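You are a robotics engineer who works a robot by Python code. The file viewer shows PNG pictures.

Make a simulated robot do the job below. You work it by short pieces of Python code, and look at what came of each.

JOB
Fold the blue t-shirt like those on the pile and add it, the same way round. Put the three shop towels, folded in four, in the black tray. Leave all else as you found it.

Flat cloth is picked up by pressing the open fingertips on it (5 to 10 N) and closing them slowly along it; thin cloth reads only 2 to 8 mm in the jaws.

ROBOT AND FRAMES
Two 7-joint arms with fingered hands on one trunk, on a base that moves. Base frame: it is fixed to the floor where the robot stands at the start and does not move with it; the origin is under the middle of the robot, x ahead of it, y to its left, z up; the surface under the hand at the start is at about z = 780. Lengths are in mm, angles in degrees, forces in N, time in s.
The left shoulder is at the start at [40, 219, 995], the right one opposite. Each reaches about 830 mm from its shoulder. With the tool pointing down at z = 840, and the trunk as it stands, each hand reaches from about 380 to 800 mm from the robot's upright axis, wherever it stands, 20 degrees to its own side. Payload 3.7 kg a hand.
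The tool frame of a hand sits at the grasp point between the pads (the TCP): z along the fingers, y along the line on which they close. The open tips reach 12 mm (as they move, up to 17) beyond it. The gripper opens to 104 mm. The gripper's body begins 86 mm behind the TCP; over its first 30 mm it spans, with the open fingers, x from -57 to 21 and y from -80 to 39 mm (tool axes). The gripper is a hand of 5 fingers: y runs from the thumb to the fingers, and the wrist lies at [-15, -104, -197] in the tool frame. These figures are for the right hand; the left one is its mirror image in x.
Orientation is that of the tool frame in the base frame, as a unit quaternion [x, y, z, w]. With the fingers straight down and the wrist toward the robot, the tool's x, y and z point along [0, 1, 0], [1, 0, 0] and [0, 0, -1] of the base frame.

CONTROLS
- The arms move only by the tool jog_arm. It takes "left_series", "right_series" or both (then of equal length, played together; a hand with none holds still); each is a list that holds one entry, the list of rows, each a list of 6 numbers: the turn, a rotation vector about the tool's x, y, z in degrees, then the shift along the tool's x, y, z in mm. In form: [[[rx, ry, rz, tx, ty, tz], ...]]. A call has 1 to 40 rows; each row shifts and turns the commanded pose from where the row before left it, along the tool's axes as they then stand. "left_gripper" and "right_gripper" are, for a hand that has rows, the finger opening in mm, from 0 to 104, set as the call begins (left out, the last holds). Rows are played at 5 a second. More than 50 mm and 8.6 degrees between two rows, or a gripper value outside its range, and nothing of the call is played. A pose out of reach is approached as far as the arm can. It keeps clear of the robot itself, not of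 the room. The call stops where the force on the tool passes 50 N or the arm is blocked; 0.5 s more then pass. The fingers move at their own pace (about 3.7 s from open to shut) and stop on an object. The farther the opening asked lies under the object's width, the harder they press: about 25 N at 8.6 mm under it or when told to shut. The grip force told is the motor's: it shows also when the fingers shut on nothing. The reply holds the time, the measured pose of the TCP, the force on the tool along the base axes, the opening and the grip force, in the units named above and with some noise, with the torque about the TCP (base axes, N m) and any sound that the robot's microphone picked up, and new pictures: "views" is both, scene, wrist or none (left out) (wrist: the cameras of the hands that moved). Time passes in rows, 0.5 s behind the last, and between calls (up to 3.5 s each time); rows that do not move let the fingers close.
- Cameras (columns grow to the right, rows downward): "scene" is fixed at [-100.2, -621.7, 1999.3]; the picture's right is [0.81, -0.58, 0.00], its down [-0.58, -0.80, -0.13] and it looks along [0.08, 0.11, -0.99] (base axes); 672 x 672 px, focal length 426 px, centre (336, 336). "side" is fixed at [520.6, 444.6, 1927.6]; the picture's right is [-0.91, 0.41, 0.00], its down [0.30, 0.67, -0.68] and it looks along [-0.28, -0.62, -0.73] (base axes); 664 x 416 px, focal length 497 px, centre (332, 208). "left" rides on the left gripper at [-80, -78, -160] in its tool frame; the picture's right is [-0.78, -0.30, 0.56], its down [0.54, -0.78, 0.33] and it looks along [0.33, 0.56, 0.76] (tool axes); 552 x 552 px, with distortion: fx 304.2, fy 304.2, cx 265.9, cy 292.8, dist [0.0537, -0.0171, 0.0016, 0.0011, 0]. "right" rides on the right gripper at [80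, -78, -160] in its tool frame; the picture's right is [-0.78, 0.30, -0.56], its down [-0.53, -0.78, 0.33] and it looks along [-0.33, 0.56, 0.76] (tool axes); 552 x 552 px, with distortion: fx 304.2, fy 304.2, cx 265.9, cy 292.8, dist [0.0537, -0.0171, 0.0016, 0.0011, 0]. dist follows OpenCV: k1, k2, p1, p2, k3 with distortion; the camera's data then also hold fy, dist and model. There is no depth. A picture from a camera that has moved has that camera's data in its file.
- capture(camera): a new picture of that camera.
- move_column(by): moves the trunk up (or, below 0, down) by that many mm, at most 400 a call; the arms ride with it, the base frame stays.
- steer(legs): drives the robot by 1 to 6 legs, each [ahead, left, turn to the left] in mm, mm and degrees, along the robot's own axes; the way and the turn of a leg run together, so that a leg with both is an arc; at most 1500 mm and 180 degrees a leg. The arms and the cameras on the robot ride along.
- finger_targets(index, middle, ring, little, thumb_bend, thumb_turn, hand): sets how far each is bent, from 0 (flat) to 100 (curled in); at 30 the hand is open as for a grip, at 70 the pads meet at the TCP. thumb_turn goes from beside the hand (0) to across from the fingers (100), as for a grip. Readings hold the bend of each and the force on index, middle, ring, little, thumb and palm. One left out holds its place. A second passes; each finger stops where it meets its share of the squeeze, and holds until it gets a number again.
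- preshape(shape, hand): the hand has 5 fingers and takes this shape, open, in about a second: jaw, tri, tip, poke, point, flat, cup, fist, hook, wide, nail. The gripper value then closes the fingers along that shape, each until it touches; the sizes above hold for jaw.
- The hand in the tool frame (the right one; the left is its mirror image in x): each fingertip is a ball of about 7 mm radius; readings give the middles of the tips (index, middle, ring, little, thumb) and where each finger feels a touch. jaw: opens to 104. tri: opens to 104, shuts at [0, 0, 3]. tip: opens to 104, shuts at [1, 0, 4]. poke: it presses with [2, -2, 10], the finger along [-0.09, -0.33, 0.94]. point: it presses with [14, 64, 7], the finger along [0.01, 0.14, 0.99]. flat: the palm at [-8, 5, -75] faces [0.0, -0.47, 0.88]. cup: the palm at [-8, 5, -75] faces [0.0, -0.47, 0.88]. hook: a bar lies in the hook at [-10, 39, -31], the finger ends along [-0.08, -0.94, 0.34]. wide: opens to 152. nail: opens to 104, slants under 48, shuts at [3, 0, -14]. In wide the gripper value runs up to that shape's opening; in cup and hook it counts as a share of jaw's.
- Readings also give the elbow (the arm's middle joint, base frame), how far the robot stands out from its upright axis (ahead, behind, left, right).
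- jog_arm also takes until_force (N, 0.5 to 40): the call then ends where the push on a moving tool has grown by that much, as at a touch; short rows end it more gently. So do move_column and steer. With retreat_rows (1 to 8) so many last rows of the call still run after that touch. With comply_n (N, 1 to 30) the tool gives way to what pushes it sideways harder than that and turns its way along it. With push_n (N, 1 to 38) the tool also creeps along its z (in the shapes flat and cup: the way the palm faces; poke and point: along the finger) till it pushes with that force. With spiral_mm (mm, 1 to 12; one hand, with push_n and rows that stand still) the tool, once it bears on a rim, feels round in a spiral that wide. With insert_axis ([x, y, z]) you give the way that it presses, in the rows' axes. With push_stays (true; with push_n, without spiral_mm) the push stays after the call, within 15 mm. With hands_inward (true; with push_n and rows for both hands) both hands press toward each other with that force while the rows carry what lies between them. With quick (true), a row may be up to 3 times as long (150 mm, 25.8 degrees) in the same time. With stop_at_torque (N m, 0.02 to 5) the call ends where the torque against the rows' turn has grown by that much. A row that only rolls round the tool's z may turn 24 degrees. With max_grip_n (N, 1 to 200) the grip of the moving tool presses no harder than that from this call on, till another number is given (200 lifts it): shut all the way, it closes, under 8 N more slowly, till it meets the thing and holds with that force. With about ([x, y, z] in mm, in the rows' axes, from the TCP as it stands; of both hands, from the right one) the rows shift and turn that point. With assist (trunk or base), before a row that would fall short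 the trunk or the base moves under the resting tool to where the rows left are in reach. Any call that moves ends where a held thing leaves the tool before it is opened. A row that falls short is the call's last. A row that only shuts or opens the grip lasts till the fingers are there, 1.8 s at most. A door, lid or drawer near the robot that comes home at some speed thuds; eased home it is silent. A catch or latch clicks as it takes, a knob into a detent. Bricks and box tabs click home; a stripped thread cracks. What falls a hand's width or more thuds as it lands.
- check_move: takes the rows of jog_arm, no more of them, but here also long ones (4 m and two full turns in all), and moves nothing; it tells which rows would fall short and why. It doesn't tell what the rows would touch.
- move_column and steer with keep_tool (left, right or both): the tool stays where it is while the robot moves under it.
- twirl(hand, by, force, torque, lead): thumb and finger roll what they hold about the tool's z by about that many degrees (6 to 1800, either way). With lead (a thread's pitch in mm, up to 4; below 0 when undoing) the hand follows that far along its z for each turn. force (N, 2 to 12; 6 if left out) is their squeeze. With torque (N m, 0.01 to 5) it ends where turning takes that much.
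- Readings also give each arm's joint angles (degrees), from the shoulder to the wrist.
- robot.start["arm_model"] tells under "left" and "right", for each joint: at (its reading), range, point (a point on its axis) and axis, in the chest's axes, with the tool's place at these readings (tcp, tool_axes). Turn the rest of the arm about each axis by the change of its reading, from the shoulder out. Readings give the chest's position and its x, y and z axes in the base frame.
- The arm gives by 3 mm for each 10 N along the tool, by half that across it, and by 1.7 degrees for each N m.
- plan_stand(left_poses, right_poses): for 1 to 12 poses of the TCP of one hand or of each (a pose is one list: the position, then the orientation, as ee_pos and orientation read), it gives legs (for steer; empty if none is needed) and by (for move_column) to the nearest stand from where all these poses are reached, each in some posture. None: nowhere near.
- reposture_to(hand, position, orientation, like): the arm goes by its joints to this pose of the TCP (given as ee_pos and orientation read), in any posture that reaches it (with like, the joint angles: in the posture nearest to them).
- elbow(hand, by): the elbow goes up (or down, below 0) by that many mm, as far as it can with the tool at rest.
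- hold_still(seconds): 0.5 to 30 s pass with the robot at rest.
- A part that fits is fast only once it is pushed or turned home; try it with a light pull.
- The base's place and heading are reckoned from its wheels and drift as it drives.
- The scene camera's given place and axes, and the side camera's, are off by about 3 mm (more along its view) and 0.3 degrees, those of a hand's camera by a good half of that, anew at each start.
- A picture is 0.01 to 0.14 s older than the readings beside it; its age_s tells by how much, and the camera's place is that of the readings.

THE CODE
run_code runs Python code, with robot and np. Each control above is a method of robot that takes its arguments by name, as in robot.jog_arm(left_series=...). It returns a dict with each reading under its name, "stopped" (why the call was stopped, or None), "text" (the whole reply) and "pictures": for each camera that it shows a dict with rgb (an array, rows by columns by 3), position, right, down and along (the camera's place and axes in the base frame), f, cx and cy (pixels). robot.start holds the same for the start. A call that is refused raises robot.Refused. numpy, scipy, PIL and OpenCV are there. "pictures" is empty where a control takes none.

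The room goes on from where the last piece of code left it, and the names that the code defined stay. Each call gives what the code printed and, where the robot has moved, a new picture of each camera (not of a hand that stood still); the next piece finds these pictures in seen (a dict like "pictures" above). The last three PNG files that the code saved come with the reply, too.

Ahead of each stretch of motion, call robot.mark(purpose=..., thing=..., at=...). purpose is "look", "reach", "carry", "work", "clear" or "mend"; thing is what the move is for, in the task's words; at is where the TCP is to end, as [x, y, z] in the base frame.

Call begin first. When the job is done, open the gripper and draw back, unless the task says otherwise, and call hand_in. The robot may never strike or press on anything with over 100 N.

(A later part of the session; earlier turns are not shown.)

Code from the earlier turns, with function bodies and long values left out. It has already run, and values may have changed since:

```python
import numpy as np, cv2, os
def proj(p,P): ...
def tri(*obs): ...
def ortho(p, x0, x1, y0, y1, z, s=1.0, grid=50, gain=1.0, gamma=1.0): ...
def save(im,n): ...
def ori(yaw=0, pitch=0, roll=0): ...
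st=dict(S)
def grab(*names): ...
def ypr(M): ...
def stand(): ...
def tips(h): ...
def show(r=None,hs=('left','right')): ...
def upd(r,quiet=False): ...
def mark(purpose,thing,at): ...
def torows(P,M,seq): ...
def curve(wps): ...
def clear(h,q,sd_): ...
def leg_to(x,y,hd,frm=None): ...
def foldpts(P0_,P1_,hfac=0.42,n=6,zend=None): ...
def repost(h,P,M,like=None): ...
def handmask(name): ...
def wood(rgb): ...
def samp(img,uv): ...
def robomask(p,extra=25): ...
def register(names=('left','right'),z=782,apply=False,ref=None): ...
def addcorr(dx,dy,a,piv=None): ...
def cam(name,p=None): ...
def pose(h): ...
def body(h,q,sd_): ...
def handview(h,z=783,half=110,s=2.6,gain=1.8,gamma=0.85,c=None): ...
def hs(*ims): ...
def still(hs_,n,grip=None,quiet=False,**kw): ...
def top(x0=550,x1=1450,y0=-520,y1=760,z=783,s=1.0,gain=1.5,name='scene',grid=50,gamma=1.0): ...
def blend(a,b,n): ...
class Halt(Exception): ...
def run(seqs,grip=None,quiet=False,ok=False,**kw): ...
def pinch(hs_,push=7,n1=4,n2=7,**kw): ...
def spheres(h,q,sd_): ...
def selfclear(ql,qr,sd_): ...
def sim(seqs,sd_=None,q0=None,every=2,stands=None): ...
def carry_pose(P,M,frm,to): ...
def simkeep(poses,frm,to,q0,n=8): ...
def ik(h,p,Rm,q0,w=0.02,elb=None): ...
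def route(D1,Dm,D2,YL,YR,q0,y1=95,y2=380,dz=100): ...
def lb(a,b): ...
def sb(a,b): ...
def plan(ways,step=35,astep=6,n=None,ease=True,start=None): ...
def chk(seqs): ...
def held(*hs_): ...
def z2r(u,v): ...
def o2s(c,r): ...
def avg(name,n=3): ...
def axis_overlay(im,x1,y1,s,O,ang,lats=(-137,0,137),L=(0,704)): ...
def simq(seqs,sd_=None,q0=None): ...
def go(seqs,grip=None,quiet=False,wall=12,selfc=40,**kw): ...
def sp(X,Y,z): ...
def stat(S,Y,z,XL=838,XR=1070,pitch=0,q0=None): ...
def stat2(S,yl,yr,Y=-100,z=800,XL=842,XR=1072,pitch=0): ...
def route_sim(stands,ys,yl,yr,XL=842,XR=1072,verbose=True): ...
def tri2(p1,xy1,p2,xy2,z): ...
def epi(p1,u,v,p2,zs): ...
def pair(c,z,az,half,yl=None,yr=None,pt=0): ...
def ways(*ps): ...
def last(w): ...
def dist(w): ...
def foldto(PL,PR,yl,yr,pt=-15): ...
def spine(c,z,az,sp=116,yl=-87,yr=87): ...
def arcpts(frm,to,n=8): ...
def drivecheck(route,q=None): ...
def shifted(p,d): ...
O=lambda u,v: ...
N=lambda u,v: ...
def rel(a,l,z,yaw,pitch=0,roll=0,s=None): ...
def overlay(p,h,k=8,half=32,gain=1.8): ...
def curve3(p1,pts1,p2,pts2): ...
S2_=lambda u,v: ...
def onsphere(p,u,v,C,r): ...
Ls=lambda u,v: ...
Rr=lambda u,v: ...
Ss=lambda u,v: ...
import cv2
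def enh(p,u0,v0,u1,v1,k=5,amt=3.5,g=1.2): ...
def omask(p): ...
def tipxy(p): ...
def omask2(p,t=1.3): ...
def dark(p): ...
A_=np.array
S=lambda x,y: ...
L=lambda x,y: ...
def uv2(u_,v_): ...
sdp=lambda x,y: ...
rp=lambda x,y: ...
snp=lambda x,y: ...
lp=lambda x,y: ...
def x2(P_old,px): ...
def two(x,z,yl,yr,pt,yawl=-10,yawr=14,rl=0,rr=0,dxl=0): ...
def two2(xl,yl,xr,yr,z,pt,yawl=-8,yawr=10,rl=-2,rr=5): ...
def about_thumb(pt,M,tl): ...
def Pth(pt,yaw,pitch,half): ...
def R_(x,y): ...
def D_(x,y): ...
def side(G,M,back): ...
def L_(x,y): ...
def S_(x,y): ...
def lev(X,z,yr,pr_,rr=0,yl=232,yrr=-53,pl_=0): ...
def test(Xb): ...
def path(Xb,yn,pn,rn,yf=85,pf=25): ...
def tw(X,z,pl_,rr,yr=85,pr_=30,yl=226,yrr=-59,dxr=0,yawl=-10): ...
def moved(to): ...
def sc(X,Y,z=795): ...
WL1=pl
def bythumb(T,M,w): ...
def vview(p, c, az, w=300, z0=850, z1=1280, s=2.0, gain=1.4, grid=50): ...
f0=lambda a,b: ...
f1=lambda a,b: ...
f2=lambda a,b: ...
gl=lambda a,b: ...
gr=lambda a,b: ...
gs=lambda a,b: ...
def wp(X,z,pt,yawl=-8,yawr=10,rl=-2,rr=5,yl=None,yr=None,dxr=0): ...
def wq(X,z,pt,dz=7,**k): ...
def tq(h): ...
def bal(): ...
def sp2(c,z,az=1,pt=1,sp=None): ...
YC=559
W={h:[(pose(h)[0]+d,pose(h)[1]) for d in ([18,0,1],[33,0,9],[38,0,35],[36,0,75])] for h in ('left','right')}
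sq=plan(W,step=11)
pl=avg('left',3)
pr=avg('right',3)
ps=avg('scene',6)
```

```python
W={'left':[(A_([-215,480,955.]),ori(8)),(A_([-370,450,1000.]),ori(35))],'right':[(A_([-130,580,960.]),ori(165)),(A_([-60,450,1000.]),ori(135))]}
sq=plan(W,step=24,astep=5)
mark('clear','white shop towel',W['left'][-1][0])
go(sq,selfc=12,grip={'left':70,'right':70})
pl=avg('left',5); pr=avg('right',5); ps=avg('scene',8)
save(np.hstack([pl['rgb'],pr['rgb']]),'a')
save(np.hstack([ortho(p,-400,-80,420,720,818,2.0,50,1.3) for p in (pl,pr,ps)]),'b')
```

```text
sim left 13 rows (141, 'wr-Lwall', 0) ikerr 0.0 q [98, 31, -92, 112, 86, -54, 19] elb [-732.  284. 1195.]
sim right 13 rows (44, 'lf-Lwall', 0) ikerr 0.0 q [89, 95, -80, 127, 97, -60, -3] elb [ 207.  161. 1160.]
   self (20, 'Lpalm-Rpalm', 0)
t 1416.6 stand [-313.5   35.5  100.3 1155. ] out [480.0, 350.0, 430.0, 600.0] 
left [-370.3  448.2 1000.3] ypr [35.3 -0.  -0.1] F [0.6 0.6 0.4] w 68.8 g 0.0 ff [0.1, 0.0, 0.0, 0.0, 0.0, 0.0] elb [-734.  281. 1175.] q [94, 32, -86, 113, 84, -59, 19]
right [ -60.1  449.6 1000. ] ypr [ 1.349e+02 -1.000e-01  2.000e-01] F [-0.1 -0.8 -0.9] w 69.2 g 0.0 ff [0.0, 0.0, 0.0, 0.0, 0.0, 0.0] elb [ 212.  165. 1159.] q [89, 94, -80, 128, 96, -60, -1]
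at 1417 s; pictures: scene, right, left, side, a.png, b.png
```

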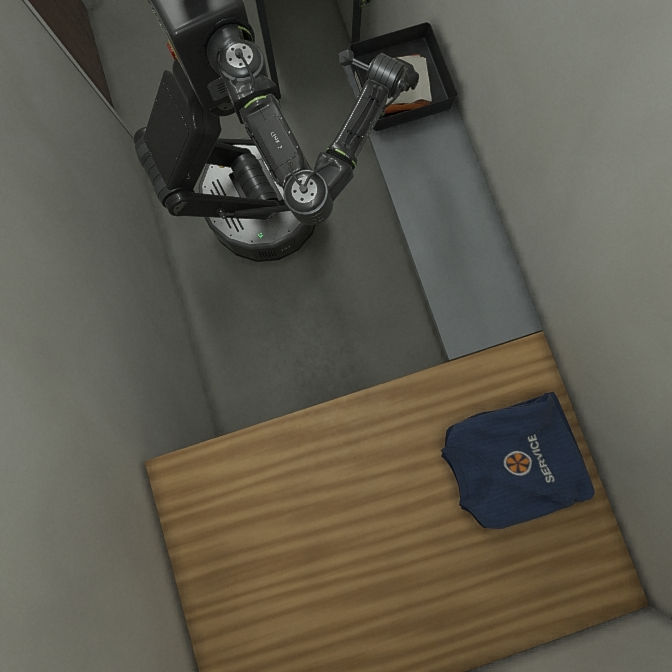

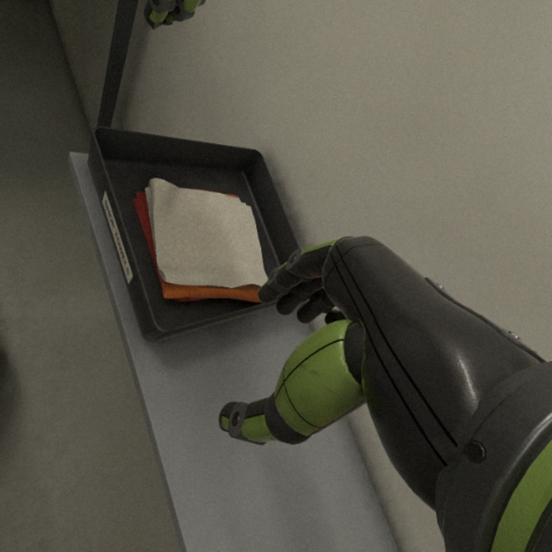

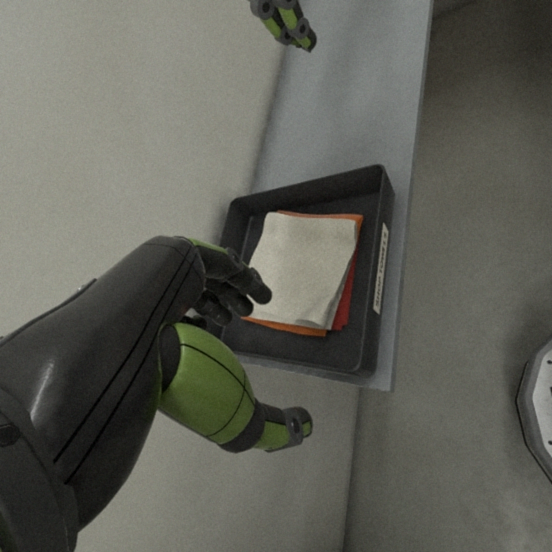

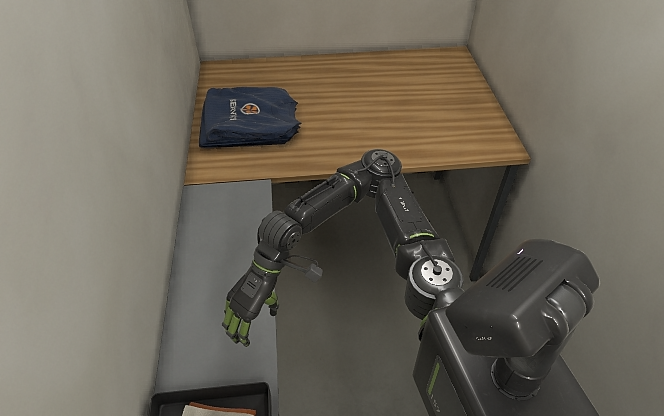

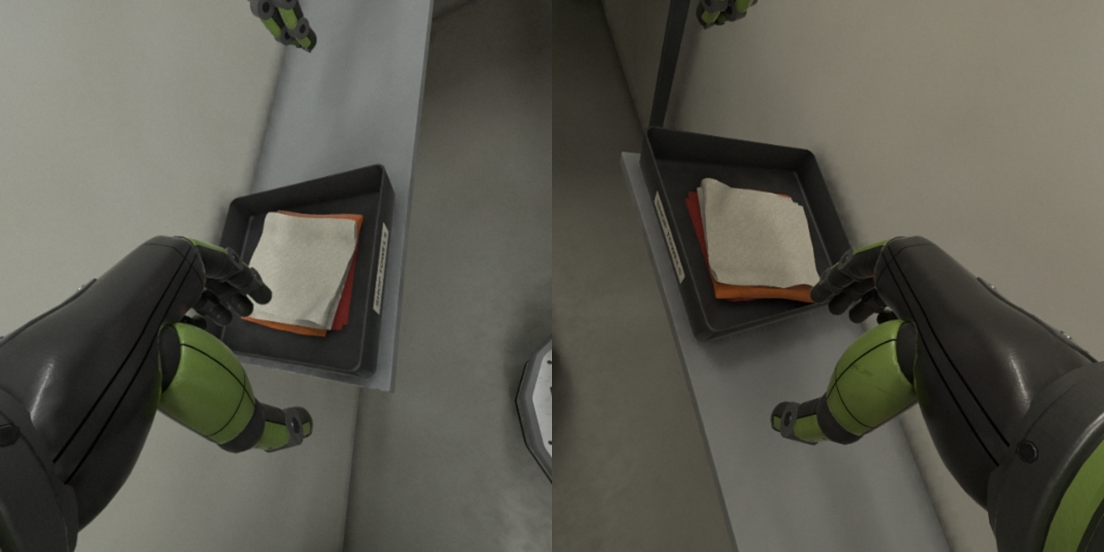

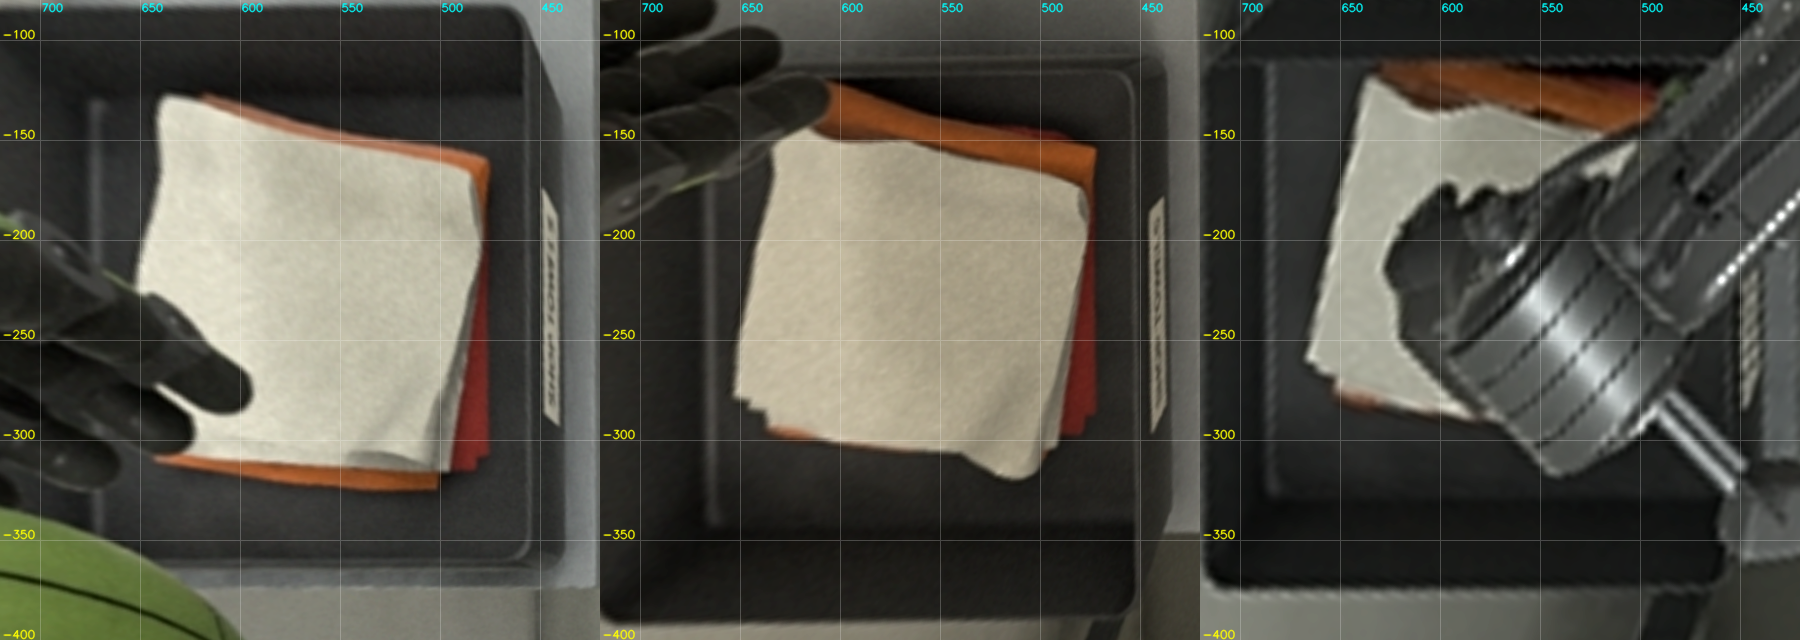

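```python
save(np.hstack([enh(pl,215,180,395,360,5),enh(pr,115,150,295,330,5)]),'a')
sd=avg('side',10); ps=avg('scene',10)
P0=robot.start['pictures']; print(P0.keys())
s0=dict(ps); s0['rgb']=P0['scene']['rgb']; d0=dict(sd); d0['rgb']=P0['side']['rgb']
save(np.hstack([ortho(s0,750,1150,270,720,815,1.9,50,2.0),ortho(ps,750,1150,270,720,830,1.9,50,2.0)]),'b')
save(np.hstack([enh(d0,185,70,315,160,7),enh(sd,185,70,315,160,7)]),'c')
```

```text
dict_keys(['scene', 'right', 'left', 'side'])
at 1417 s; pictures: a.png, b.png, c.png
```

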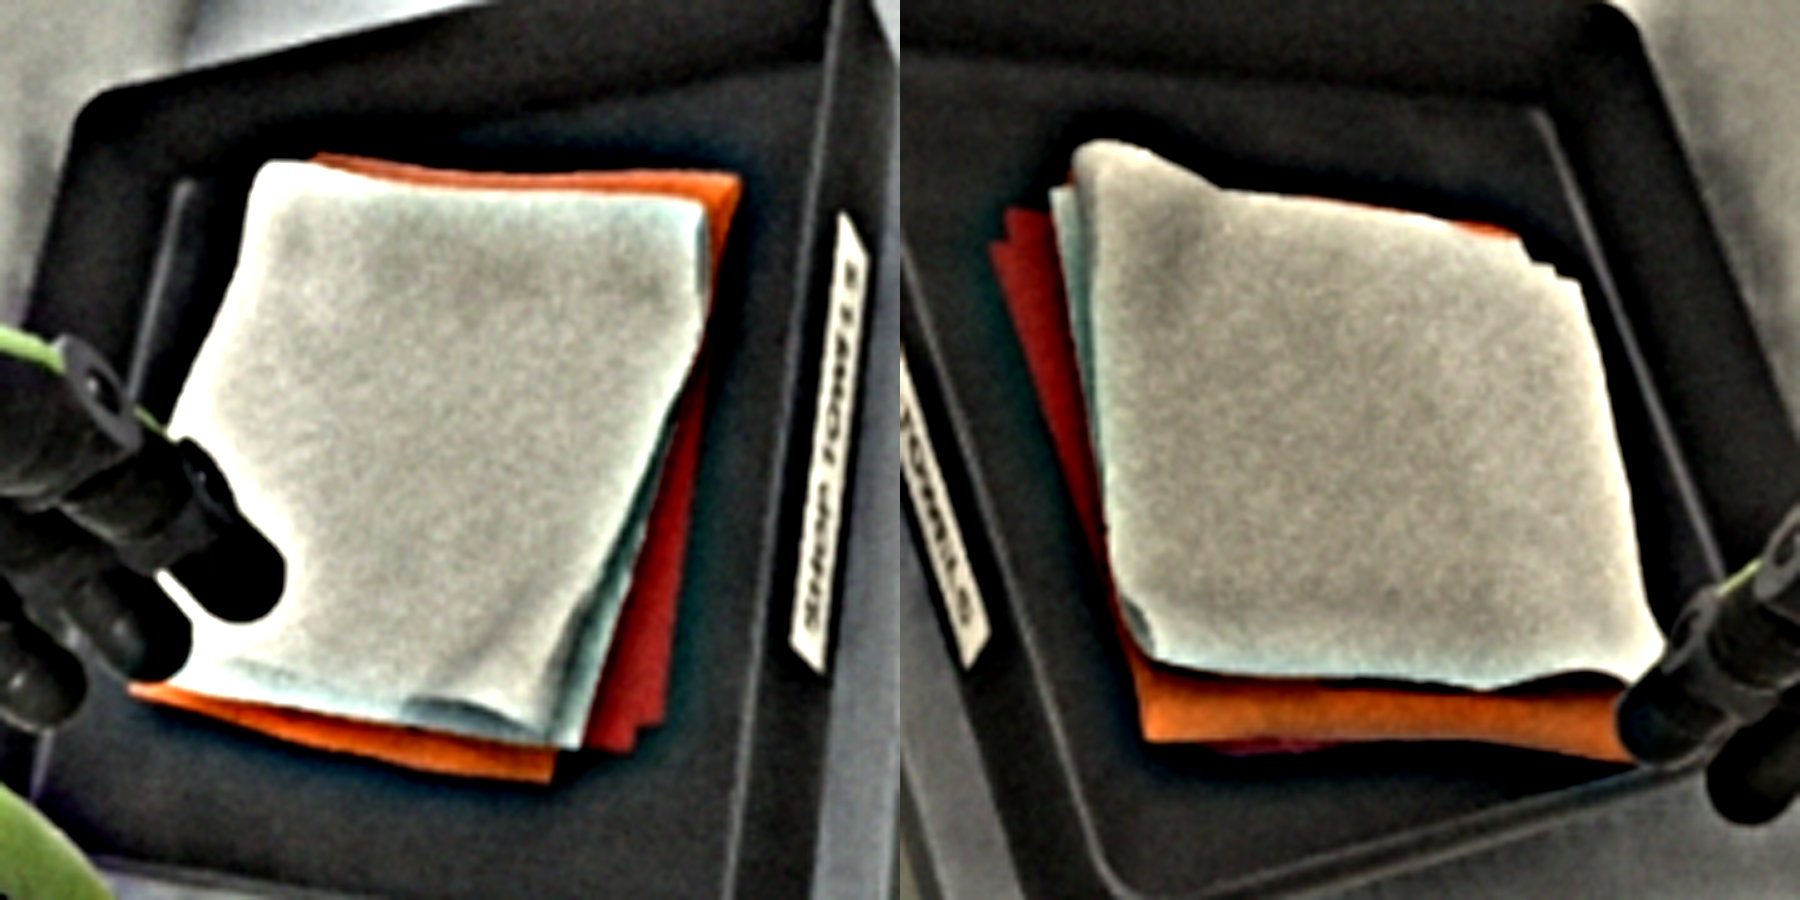

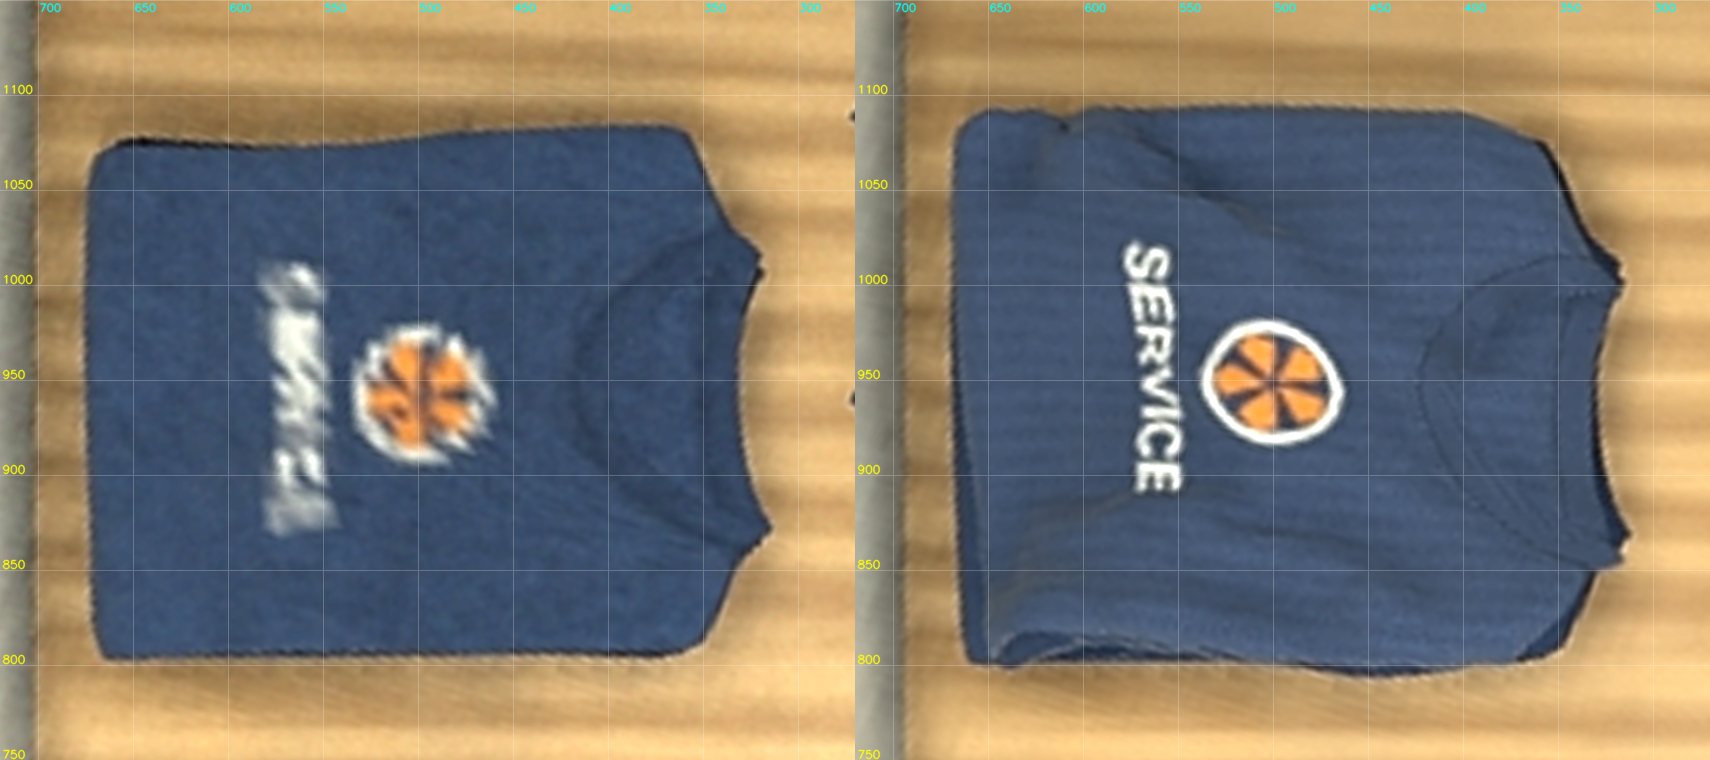

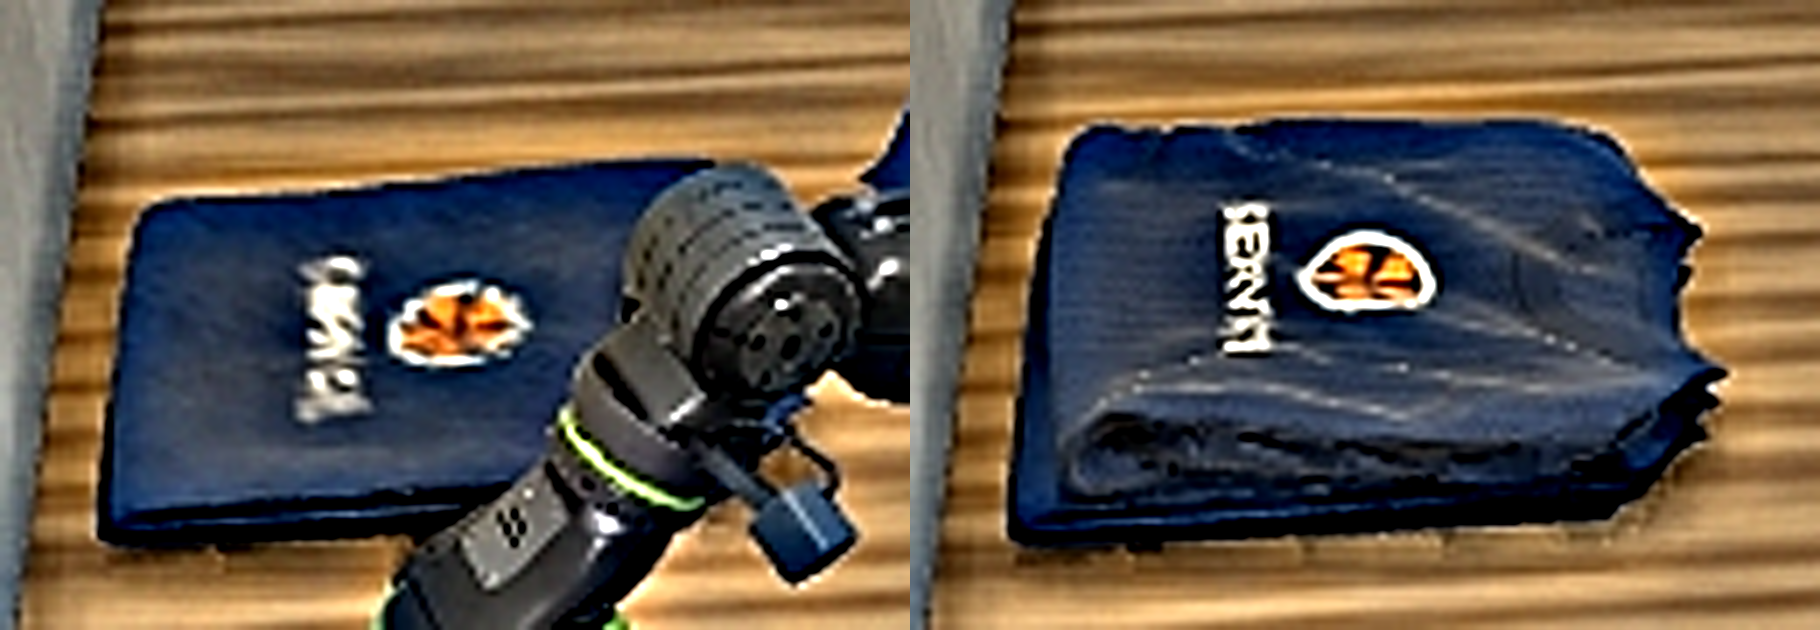

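```python
def S(X,Y,z): return proj(ps,np.array([X,Y,z],float))
gd=lambda a,b,o=910:(185+(a-o+.5)/7-.5,70+(b+.5)/7-.5)
print('logo new',tri((ps,*S(949,500,830)),(sd,*gd(1370,272))))
print('logo old',tri((ps,*S(942,498,815)),(sd,*gd(460,324,0))))
print('S new',tri((ps,*S(1022,567,830)),(sd,*gd(1247,205))))
print('E new',tri((ps,*S(892,560,830)),(sd,*gd(1250,352))))
print('loop top',tri((ps,*S(818,625,830)),(sd,*gd(1112,405))))
print('edge mid',tri((ps,*S(803,520,830)),(sd,*gd(1330,425))))
print('collar',tri((ps,*S(856,317,830)),(sd,*gd(1725,372))))
print('corner old',tri((ps,*S(804,668,815)),(sd,*gd(108,520,0))))
save(np.hstack([enh(WL1,185,0,365,170,5),cv2.resize(enh(sd,190,110,260,155,12),(1322,850))]),'a')
```

```text
logo new (array([943. , 491.8, 849.9]), [1.3, 1.3])
logo old (array([940.6, 495.4, 818.8]), [1.2, 1.2])
S new (array([1015.6,  558.2,  846.9]), [1.9, 1.9])
E new (array([888.3, 553. , 844.4]), [1.2, 1.2])
loop top (array([811.7, 609.5, 872.3]), [3.3, 3.3])
edge mid (array([797.8, 507.9, 863.8]), [0.1, 0.1])
collar (array([853.9, 313.6, 838. ]), [1.9, 1.9])
corner old (array([804.2, 668.8, 813.1]), [0.1, 0.1])
at 1417 s; pictures: none, as the robot has not moved
```

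```python
gl=lambda a,b:(215+(a+.5)/5-.5,180+(b+.5)/5-.5); gr=lambda a,b:(115+(a-900+.5)/5-.5,150+(b+.5)/5-.5)
for nm,l,r in [('flute',(505,705),(1100,145)),('white low corner',(580,747),(1050,188)),('white spine near',(703,205),(1150,655)),('orange spine near',(742,176),(1143,742)),('red corner',(662,722),(990,247)),('red corner2',(632,750),(1006,210)),('flute foot',(405,705),(1220,188))]:
    print(nm,tri((pl,*gl(*l)),(pr,*gr(*r))))
print('white spine far',tri((pl,*gl(268,162)),(ps,*S(-118,636,818))))
im=np.hstack([enh(WL1,185,0,365,170,5),cv2.resize(enh(sd,190,110,260,155,12),(1322,850))]); print(im.shape); save(im,'d')
```

```text
flute (array([-309.5,  506.5,  830.6]), [3.3, 3.3])
white low corner (array([-312.8,  499. ,  805.7]), [1.4, 1.4])
white spine near (array([-172.6,  478.5,  826.1]), [2.4, 2.4])
orange spine near (array([-155.9,  475.7,  811.7]), [1.9, 1.9])
red corner (array([-302. ,  483.3,  794.1]), [1.6, 1.6])
red corner2 (array([-310.7,  488.7,  798. ]), [1.3, 1.3])
flute foot (array([-308.3,  543.2,  816.9]), [2.9, 2.9])
white spine far (array([-123.2,  640.7,  810.9]), [1.5, 1.5])
(850, 2222, 3)
at 1417 s; pictures: none, as the robot has not moved
```

```python
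save(enh(sd,190,105,310,155,12),'a')
```

```text
at 1417 s; pictures: a.png
```

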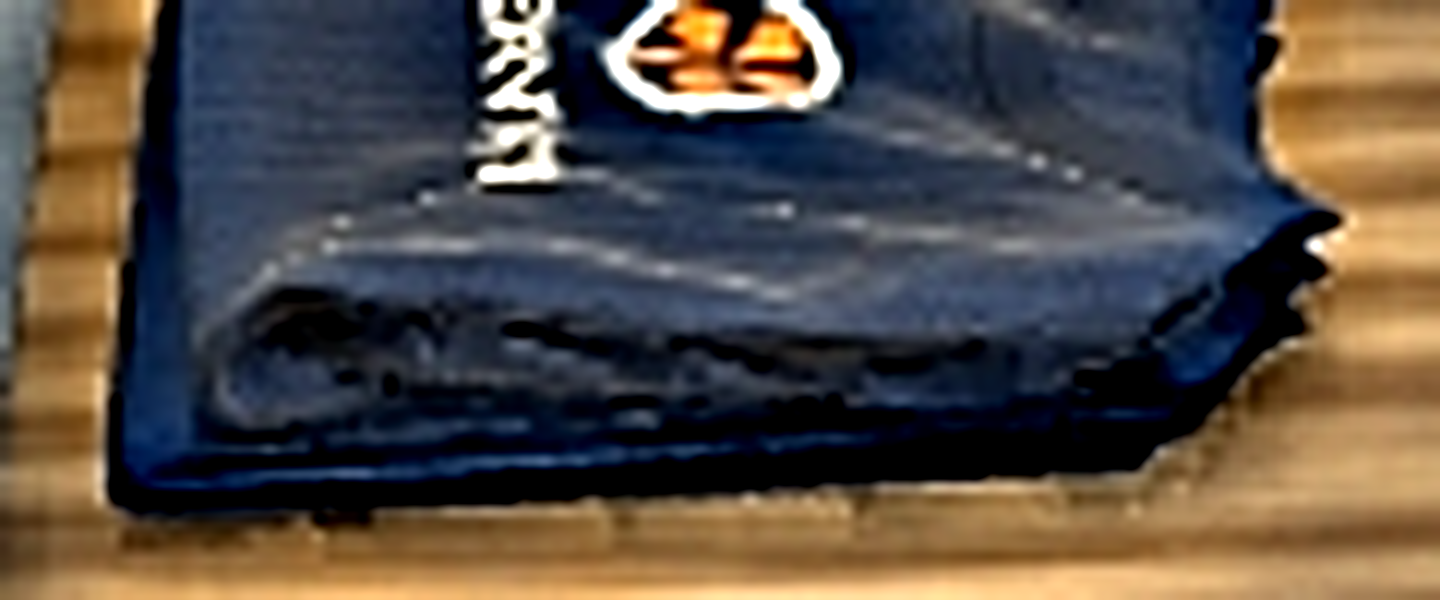

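```python
def palm(c,z,yaw,pt=25):
    M=ori(yaw,pt); f=A_([np.cos(np.radians(yaw)),np.sin(np.radians(yaw)),0])
    pp=A_([c[0],c[1],z],float)-45*f; pp[2]+=45*np.sin(np.radians(28-pt))
    return (pp-M@A_([8,5,-75.]),M)
q0={h:np.array(st[h+'_joint angles'],float) for h in ('left','right')}
for to in [(260,70,36),(300,80,36),(330,90,38),(360,100,40)]:
    print('---',to); drivecheck([(0,10,62),to])
    mv=moved(to); sd_=np.array([*to,stand()[3]])
    for yaw in (35,50):
        W={'left':[(A_([760,450,990.]),ori(10,12)),palm((832,595),915,yaw),palm((832,595),845,yaw),palm((832,595),905,yaw),palm((1040,595),905,yaw-15),palm((1040,595),845,yaw-15)]}
        for n in (3,6):
            sq=plan({'left':W['left'][:n]},start=mv)
            print(yaw,n,simq(sq,sd_,q0)[1].replace('\n',' '))
```

```text
--- (260, 70, 36)
drive ((71, 'elb-Rwall', 'right'), [260.0, 70.0, 36.0])
35 3 sim left 18 rows (38, 'palm-shelf', 17) ikerr 0.0 q [65, 1, -90, 28, 8, -26, 82] elb [ 403.  432. 1023.]    self (171, 'Lelb-chest', 17) 
35 6 sim left 29 rows (45, 'palm-table', 16) ikerr 164.5 q [69, -11, -79, 8, 27, -7, 46] elb [ 443.  376. 1049.]    self (160, 'Lelb-chest', 28) 
50 3 sim left 20 rows (40, 'palm-shelf', 19) ikerr 6.1 q [66, -13, -93, 8, 11, -33, 90] elb [ 439.  363. 1030.]    self (149, 'Lelb-chest', 19) 
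50 6 sim left 30 rows (42, 'palm-table', 18) ikerr 169.2 q [69, -14, -88, 8, 8, -17, 81] elb [ 448.  362. 1049.]    self (150, 'Lelb-chest', 18) 
--- (300, 80, 36)
drive ((81, 'elb-Rwall', 'right'), [300.0, 80.0, 36.0])
35 3 sim left 18 rows (38, 'palm-shelf', 17) ikerr 0.0 q [63, 14, -88, 53, 2, -38, 85] elb [ 394.  492. 1013.]    self (176, 'Lcam-head', 0) 
35 6 sim left 29 rows (45, 'palm-table', 16) ikerr 126.5 q [68, -11, -78, 8, 32, -6, 40] elb [ 481.  387. 1045.]    self (158, 'Lelb-chest', 28) 
50 3 sim left 20 rows (38, 'palm-shelf', 19) ikerr 0.0 q [65, 5, -92, 44, 5, -52, 95] elb [ 430.  458. 1020.]    self (176, 'Lcam-head', 0) 
50 6 sim left 30 rows (41, 'palm-shelf', 18) ikerr 131.1 q [69, -14, -88, 8, 9, -18, 80] elb [ 486.  372. 1045.]    self (155, 'Lelb-chest', 29) 
--- (330, 90, 38)
drive ((82, 'elb-Lwall', 'left'), [330.0, 90.0, 38.0])
35 3 sim left 18 rows (38, 'palm-shelf', 17) ikerr 0.0 q [62, 17, -88, 62, 1, -42, 86] elb [ 394.  515. 1009.]    self (174, 'Lcam-head', 0) 
35 6 sim left 29 rows (42, 'palm-shelf', 16) ikerr 104.6 q [68, -12, -79, 8, 35, -6, 38] elb [ 503.  394. 1042.]    self (155, 'Lelb-chest', 28) 
50 3 sim left 19 rows (38, 'palm-shelf', 18) ikerr 0.0 q [64, 9, -93, 56, 3, -57, 97] elb [ 431.  487. 1017.]    self (175, 'Lcam-head', 0) 
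50 6 sim left 30 rows (44, 'palm-table', 18) ikerr 109.2 q [68, -15, -93, 8, 12, -18, 81] elb [ 509.  378. 1043.]    self (151, 'Lelb-chest', 29) 
--- (360, 100, 40)
drive ((72, 'elb-Lwall', 'left'), [360.0, 100.0, 40.0])
35 3 sim left 18 rows (38, 'palm-shelf', 17) ikerr 0.0 q [61, 20, -89, 70, -1, -46, 87] elb [ 395.  534. 1006.]    self (172, 'Lcam-head', 0) 
35 6 sim left 28 rows (42, 'palm-table', 16) ikerr 82.7 q [67, -14, -79, 8, 37, -6, 33] elb [ 524.  401. 1040.]    self (151, 'Lelb-chest', 27) 
50 3 sim left 19 rows (38, 'palm-shelf', 18) ikerr 0.0 q [64, 12, -94, 65, 2, -62, 98] elb [ 435.  510. 1014.]    self (173, 'Lcam-head', 0) 
50 6 sim left 30 rows (48, 'palm-table', 18) ikerr 87.3 q [67, -17, -94, 8, 12, -18, 81] elb [ 531.  384. 1040.]    self (146, 'Lelb-chest', 29)
at 1417 s; pictures: none, as the robot has not moved
```

```python
to=(295,76,36); via=(0,10,62)
drivecheck([via,to])
mark('reach','blue t-shirt',palm((832,595),870,42)[0])
upd(robot.steer(legs=[leg_to(*via),leg_to(*to,frm=A_(via))]))
pl=avg('left',4); pr=avg('right',3); ps=avg('scene',8)
save(np.hstack([ortho(p,560,1000,250,760,781,1.1,50,1.3) for p in (ps,pl,pr)]),'a')
save(ortho(ps,-400,-80,420,720,818,2.4,50,1.3),'b')
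```

```text
drive ((77, 'elb-Rwall', 'right'), [295.0, 76.0, 36.0])
t 1421.1 stand [ 319.6   70.6   36.2 1155.1] out [480.0, 350.0, 430.0, 600.0] 
left [665.6 302.5 999.9] ypr [-29.1   0.    0.3] F [ 0.1 -0.2  0.2] w 68.8 g 0.1 ff [0.0, 0.0, 0.0, 0.0, 0.0, 0.1] elb [ 359.  556. 1175.] q [94, 32, -86, 113, 84, -59, 19]
right [806.4  22.7 999. ] ypr [70.8 -0.2  0.4] F [-0.9 -0.5 -0.9] w 69.2 g 0.0 ff [0.0, 0.1, 0.0, 0.1, 0.1, 0.0] elb [ 666. -344. 1159.] q [89, 94, -80, 128, 97, -60, -1]
at 1421 s; pictures: scene, right, left, side, a.png, b.png
```

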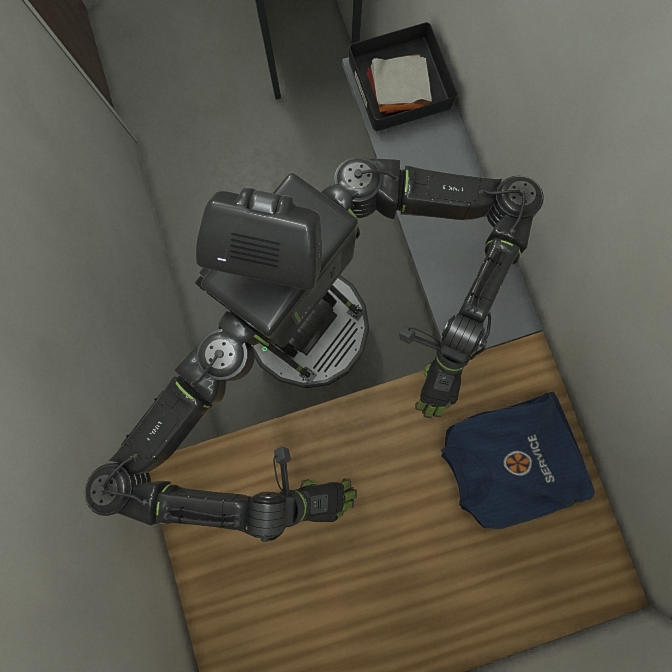

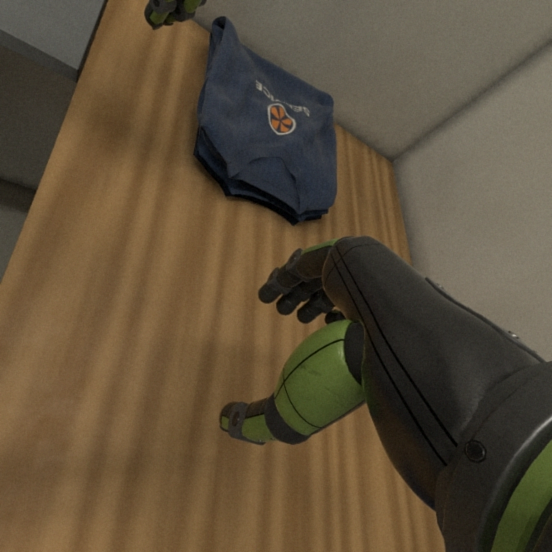

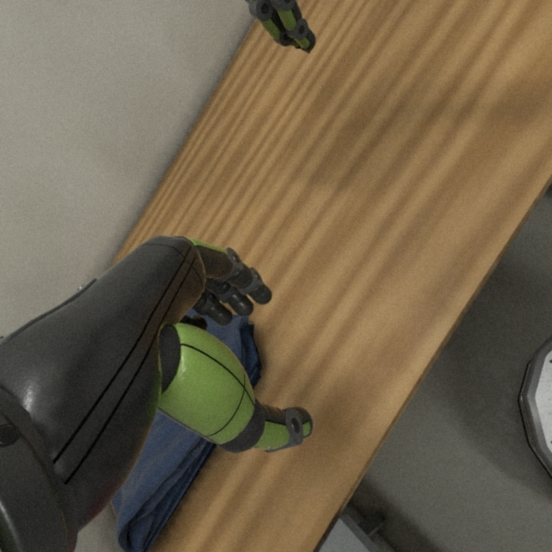

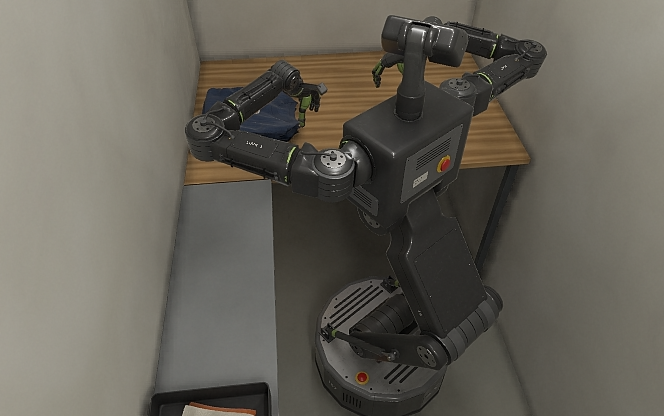

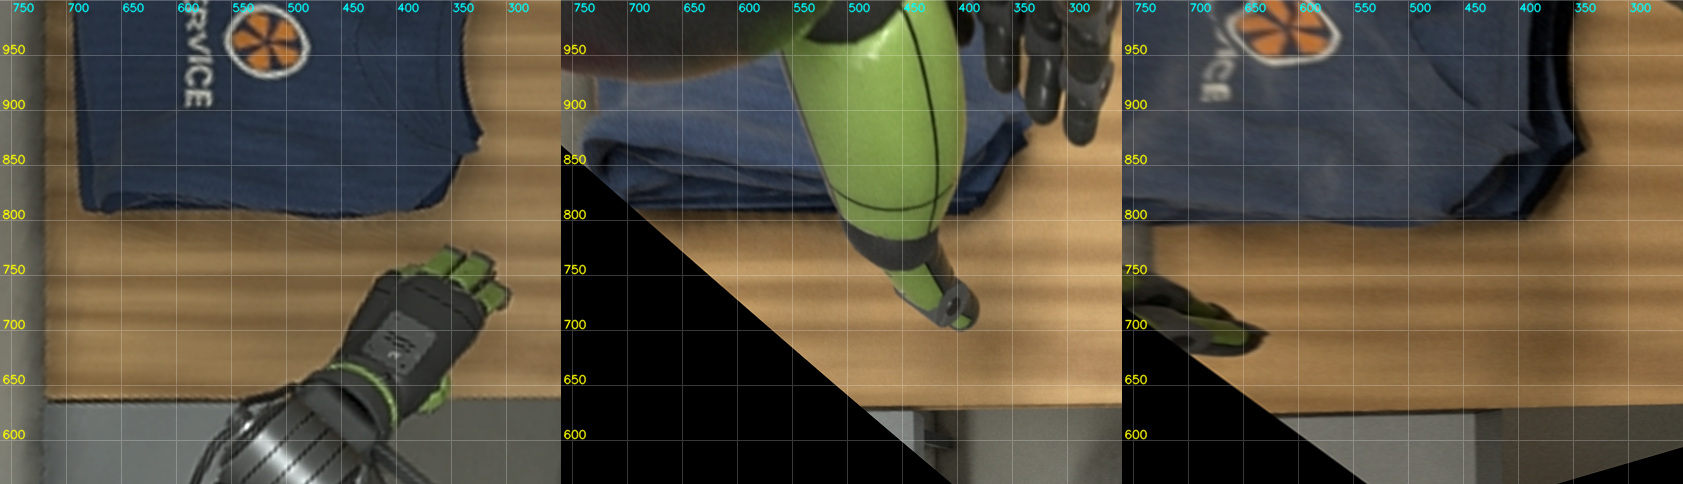

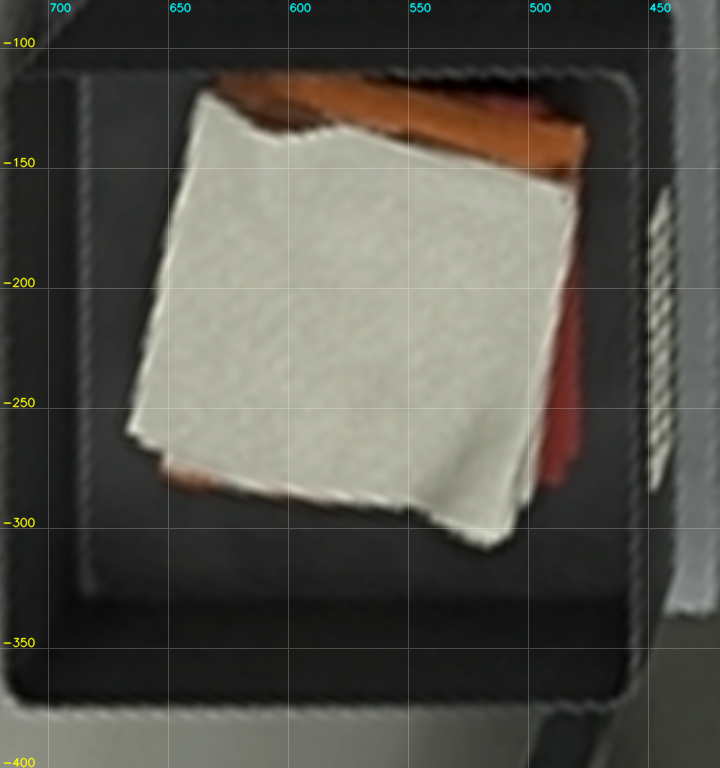

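```python
addcorr(8,-7,-1.2,piv=(630,440))
BEF={'r':avg('right',6),'s':avg('scene',8)}
W={'left':[(A_([745,430,975.]),ori(8,13)),palm((834,592),905,42)]}
sq=plan(W,step=28,astep=6); print(len(sq['left']),simq(sq)[1])
upd(robot.preshape(shape='flat',hand='left'),True)
go(sq,selfc=30)
print(tips('left').round(), st['left_fingertips'])
pr=avg('right',4); ps=avg('scene',4); pl=avg('left',3)
save(np.hstack([enh(pr,150,0,350,150,5),cv2.resize(ortho(ps,650,1000,400,750,880,2,50,1.4),(750,750))]),'a')
```

```text
CORR [-8.6  11.42 -4.22]
18 sim left 18 rows (88, 'lf-Lwall', 17) ikerr 0.0 q [68, 20, -87, 67, 8, -54, 85] elb [ 404.  511. 1041.]
   self (173, 'Lcam-head', 0)

sim left 18 rows (88, 'lf-Lwall', 17) ikerr 0.0 q [68, 20, -87, 67, 8, -54, 85] elb [ 404.  511. 1040.]
   self (173, 'Lcam-head', 0)
t 1426.2 stand [ 320.    70.2   35.  1155.7] out [800.0, 350.0, 380.0, 600.0] 
left [826.3 573.8 837.1] ypr [41.9 25.2 -0. ] F [1.2 0.6 0.6] w 95.8 g 0.1 ff [0.0, 0.0, 0.1, 0.1, 0.0, 0.0] elb [ 402.  512. 1043.] q [68, 22, -88, 69, 8, -54, 86]
right [804.4  12.3 999.7] ypr [69.6 -0.1  0.2] F [-0.8 -0.4 -0.6] w 69.2 g 0.1 ff [0.1, 0.0, 0.1, 0.0, 0.0, 0.1] elb [ 657. -351. 1160.] q [89, 94, -80, 128, 96, -60, -1]
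[[891. 614. 900.]
 [885. 641. 900.]
 [863. 650. 900.]
 [830. 649. 899.]
 [877. 565. 905.]] [[-12.8, 95.0, -25.0], [10.9, 106.6, -19.7], [32.6, 97.8, -23.9], [53.4, 73.7, -33.3], [-40.6, 57.4, -47.6]]
at 1426 s; pictures: scene, left, side, a.png
```

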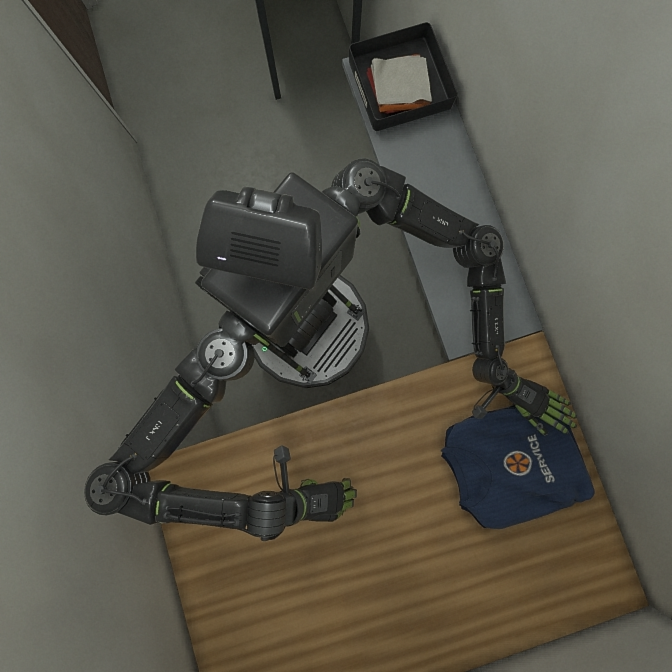

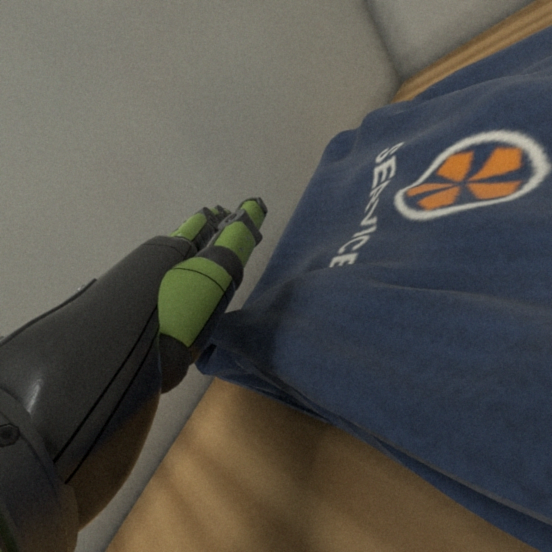

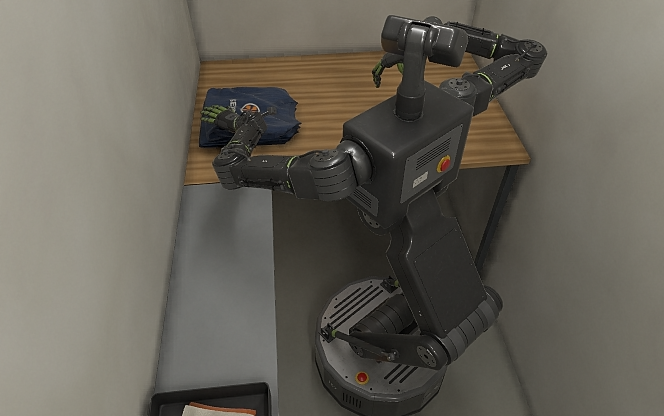

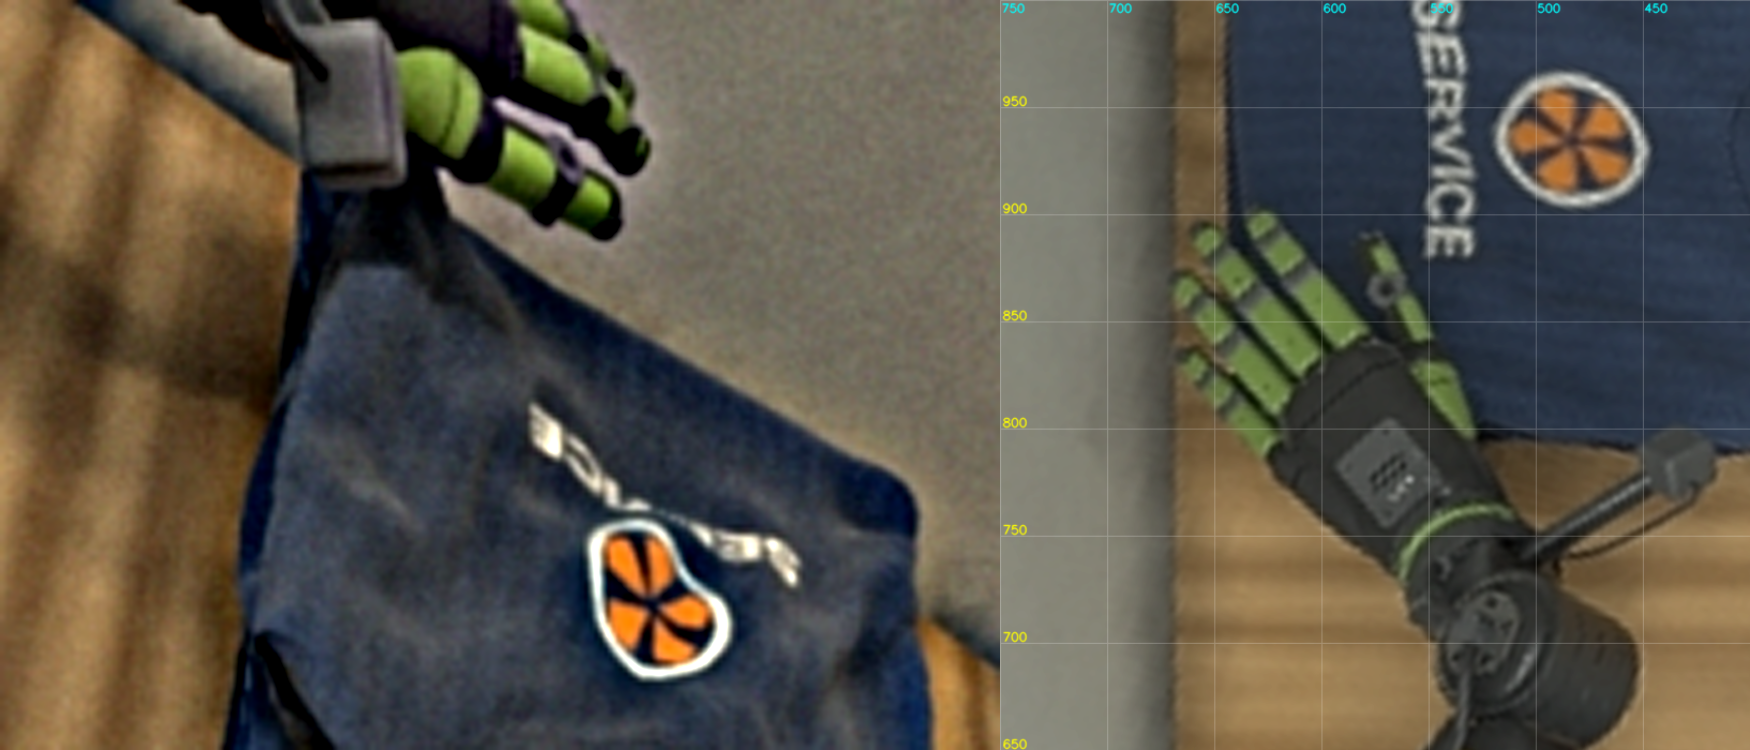

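```python
P_,M_=pose('left')
sq={'left':[(P_-[0,0,d],M_) for d in (12,26,38,47,54,60,65,69,73,77,81,85)]}
mark('work','blue t-shirt',P_-[0,0,70])
r=run(sq,until_force=14,ok=True)
print(tips('left').round())
pr=avg('right',4); pl=avg('left',3)
save(np.hstack([enh(pr,150,0,350,150,5),cv2.resize(pl['rgb'],(750,750))]),'a')
```

```text
> stopped in row 12 (left hand): the force on the tool changed by as much as was asked; the commanded pose now lies on the row's line, as far along as the tool got
t 1430.6 stand [ 320.1   70.2   35.  1155.9] out [800.0, 350.0, 360.0, 600.0] STOPPED: stopped in row 12 (left hand): the force on the tool changed by as much as was asked; the commanded pose now lies on the row's line, as far along as the tool got
left [828.5 574.  768.4] ypr [41.7 25.8 -0.6] F [1.4 0.9 5.8] w 95.8 g 0.1 ff [0.1, 0.1, 0.0, 0.1, 0.0, 0.0] elb [ 411.  485. 1008.] q [61, 17, -88, 57, -1, -46, 93]
right [804.6  12.3 999.7] ypr [69.6 -0.1  0.2] F [-0.7 -0.7 -1.1] w 69.2 g 0.0 ff [0.0, 0.0, 0.0, 0.0, 0.0, 0.0] elb [ 658. -351. 1160.] q [89, 94, -80, 128, 96, -60, -1]
[[892. 615. 832.]
 [886. 641. 831.]
 [865. 650. 831.]
 [831. 651. 834.]
 [878. 564. 836.]]
at 1431 s; pictures: scene, left, side, a.png
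```

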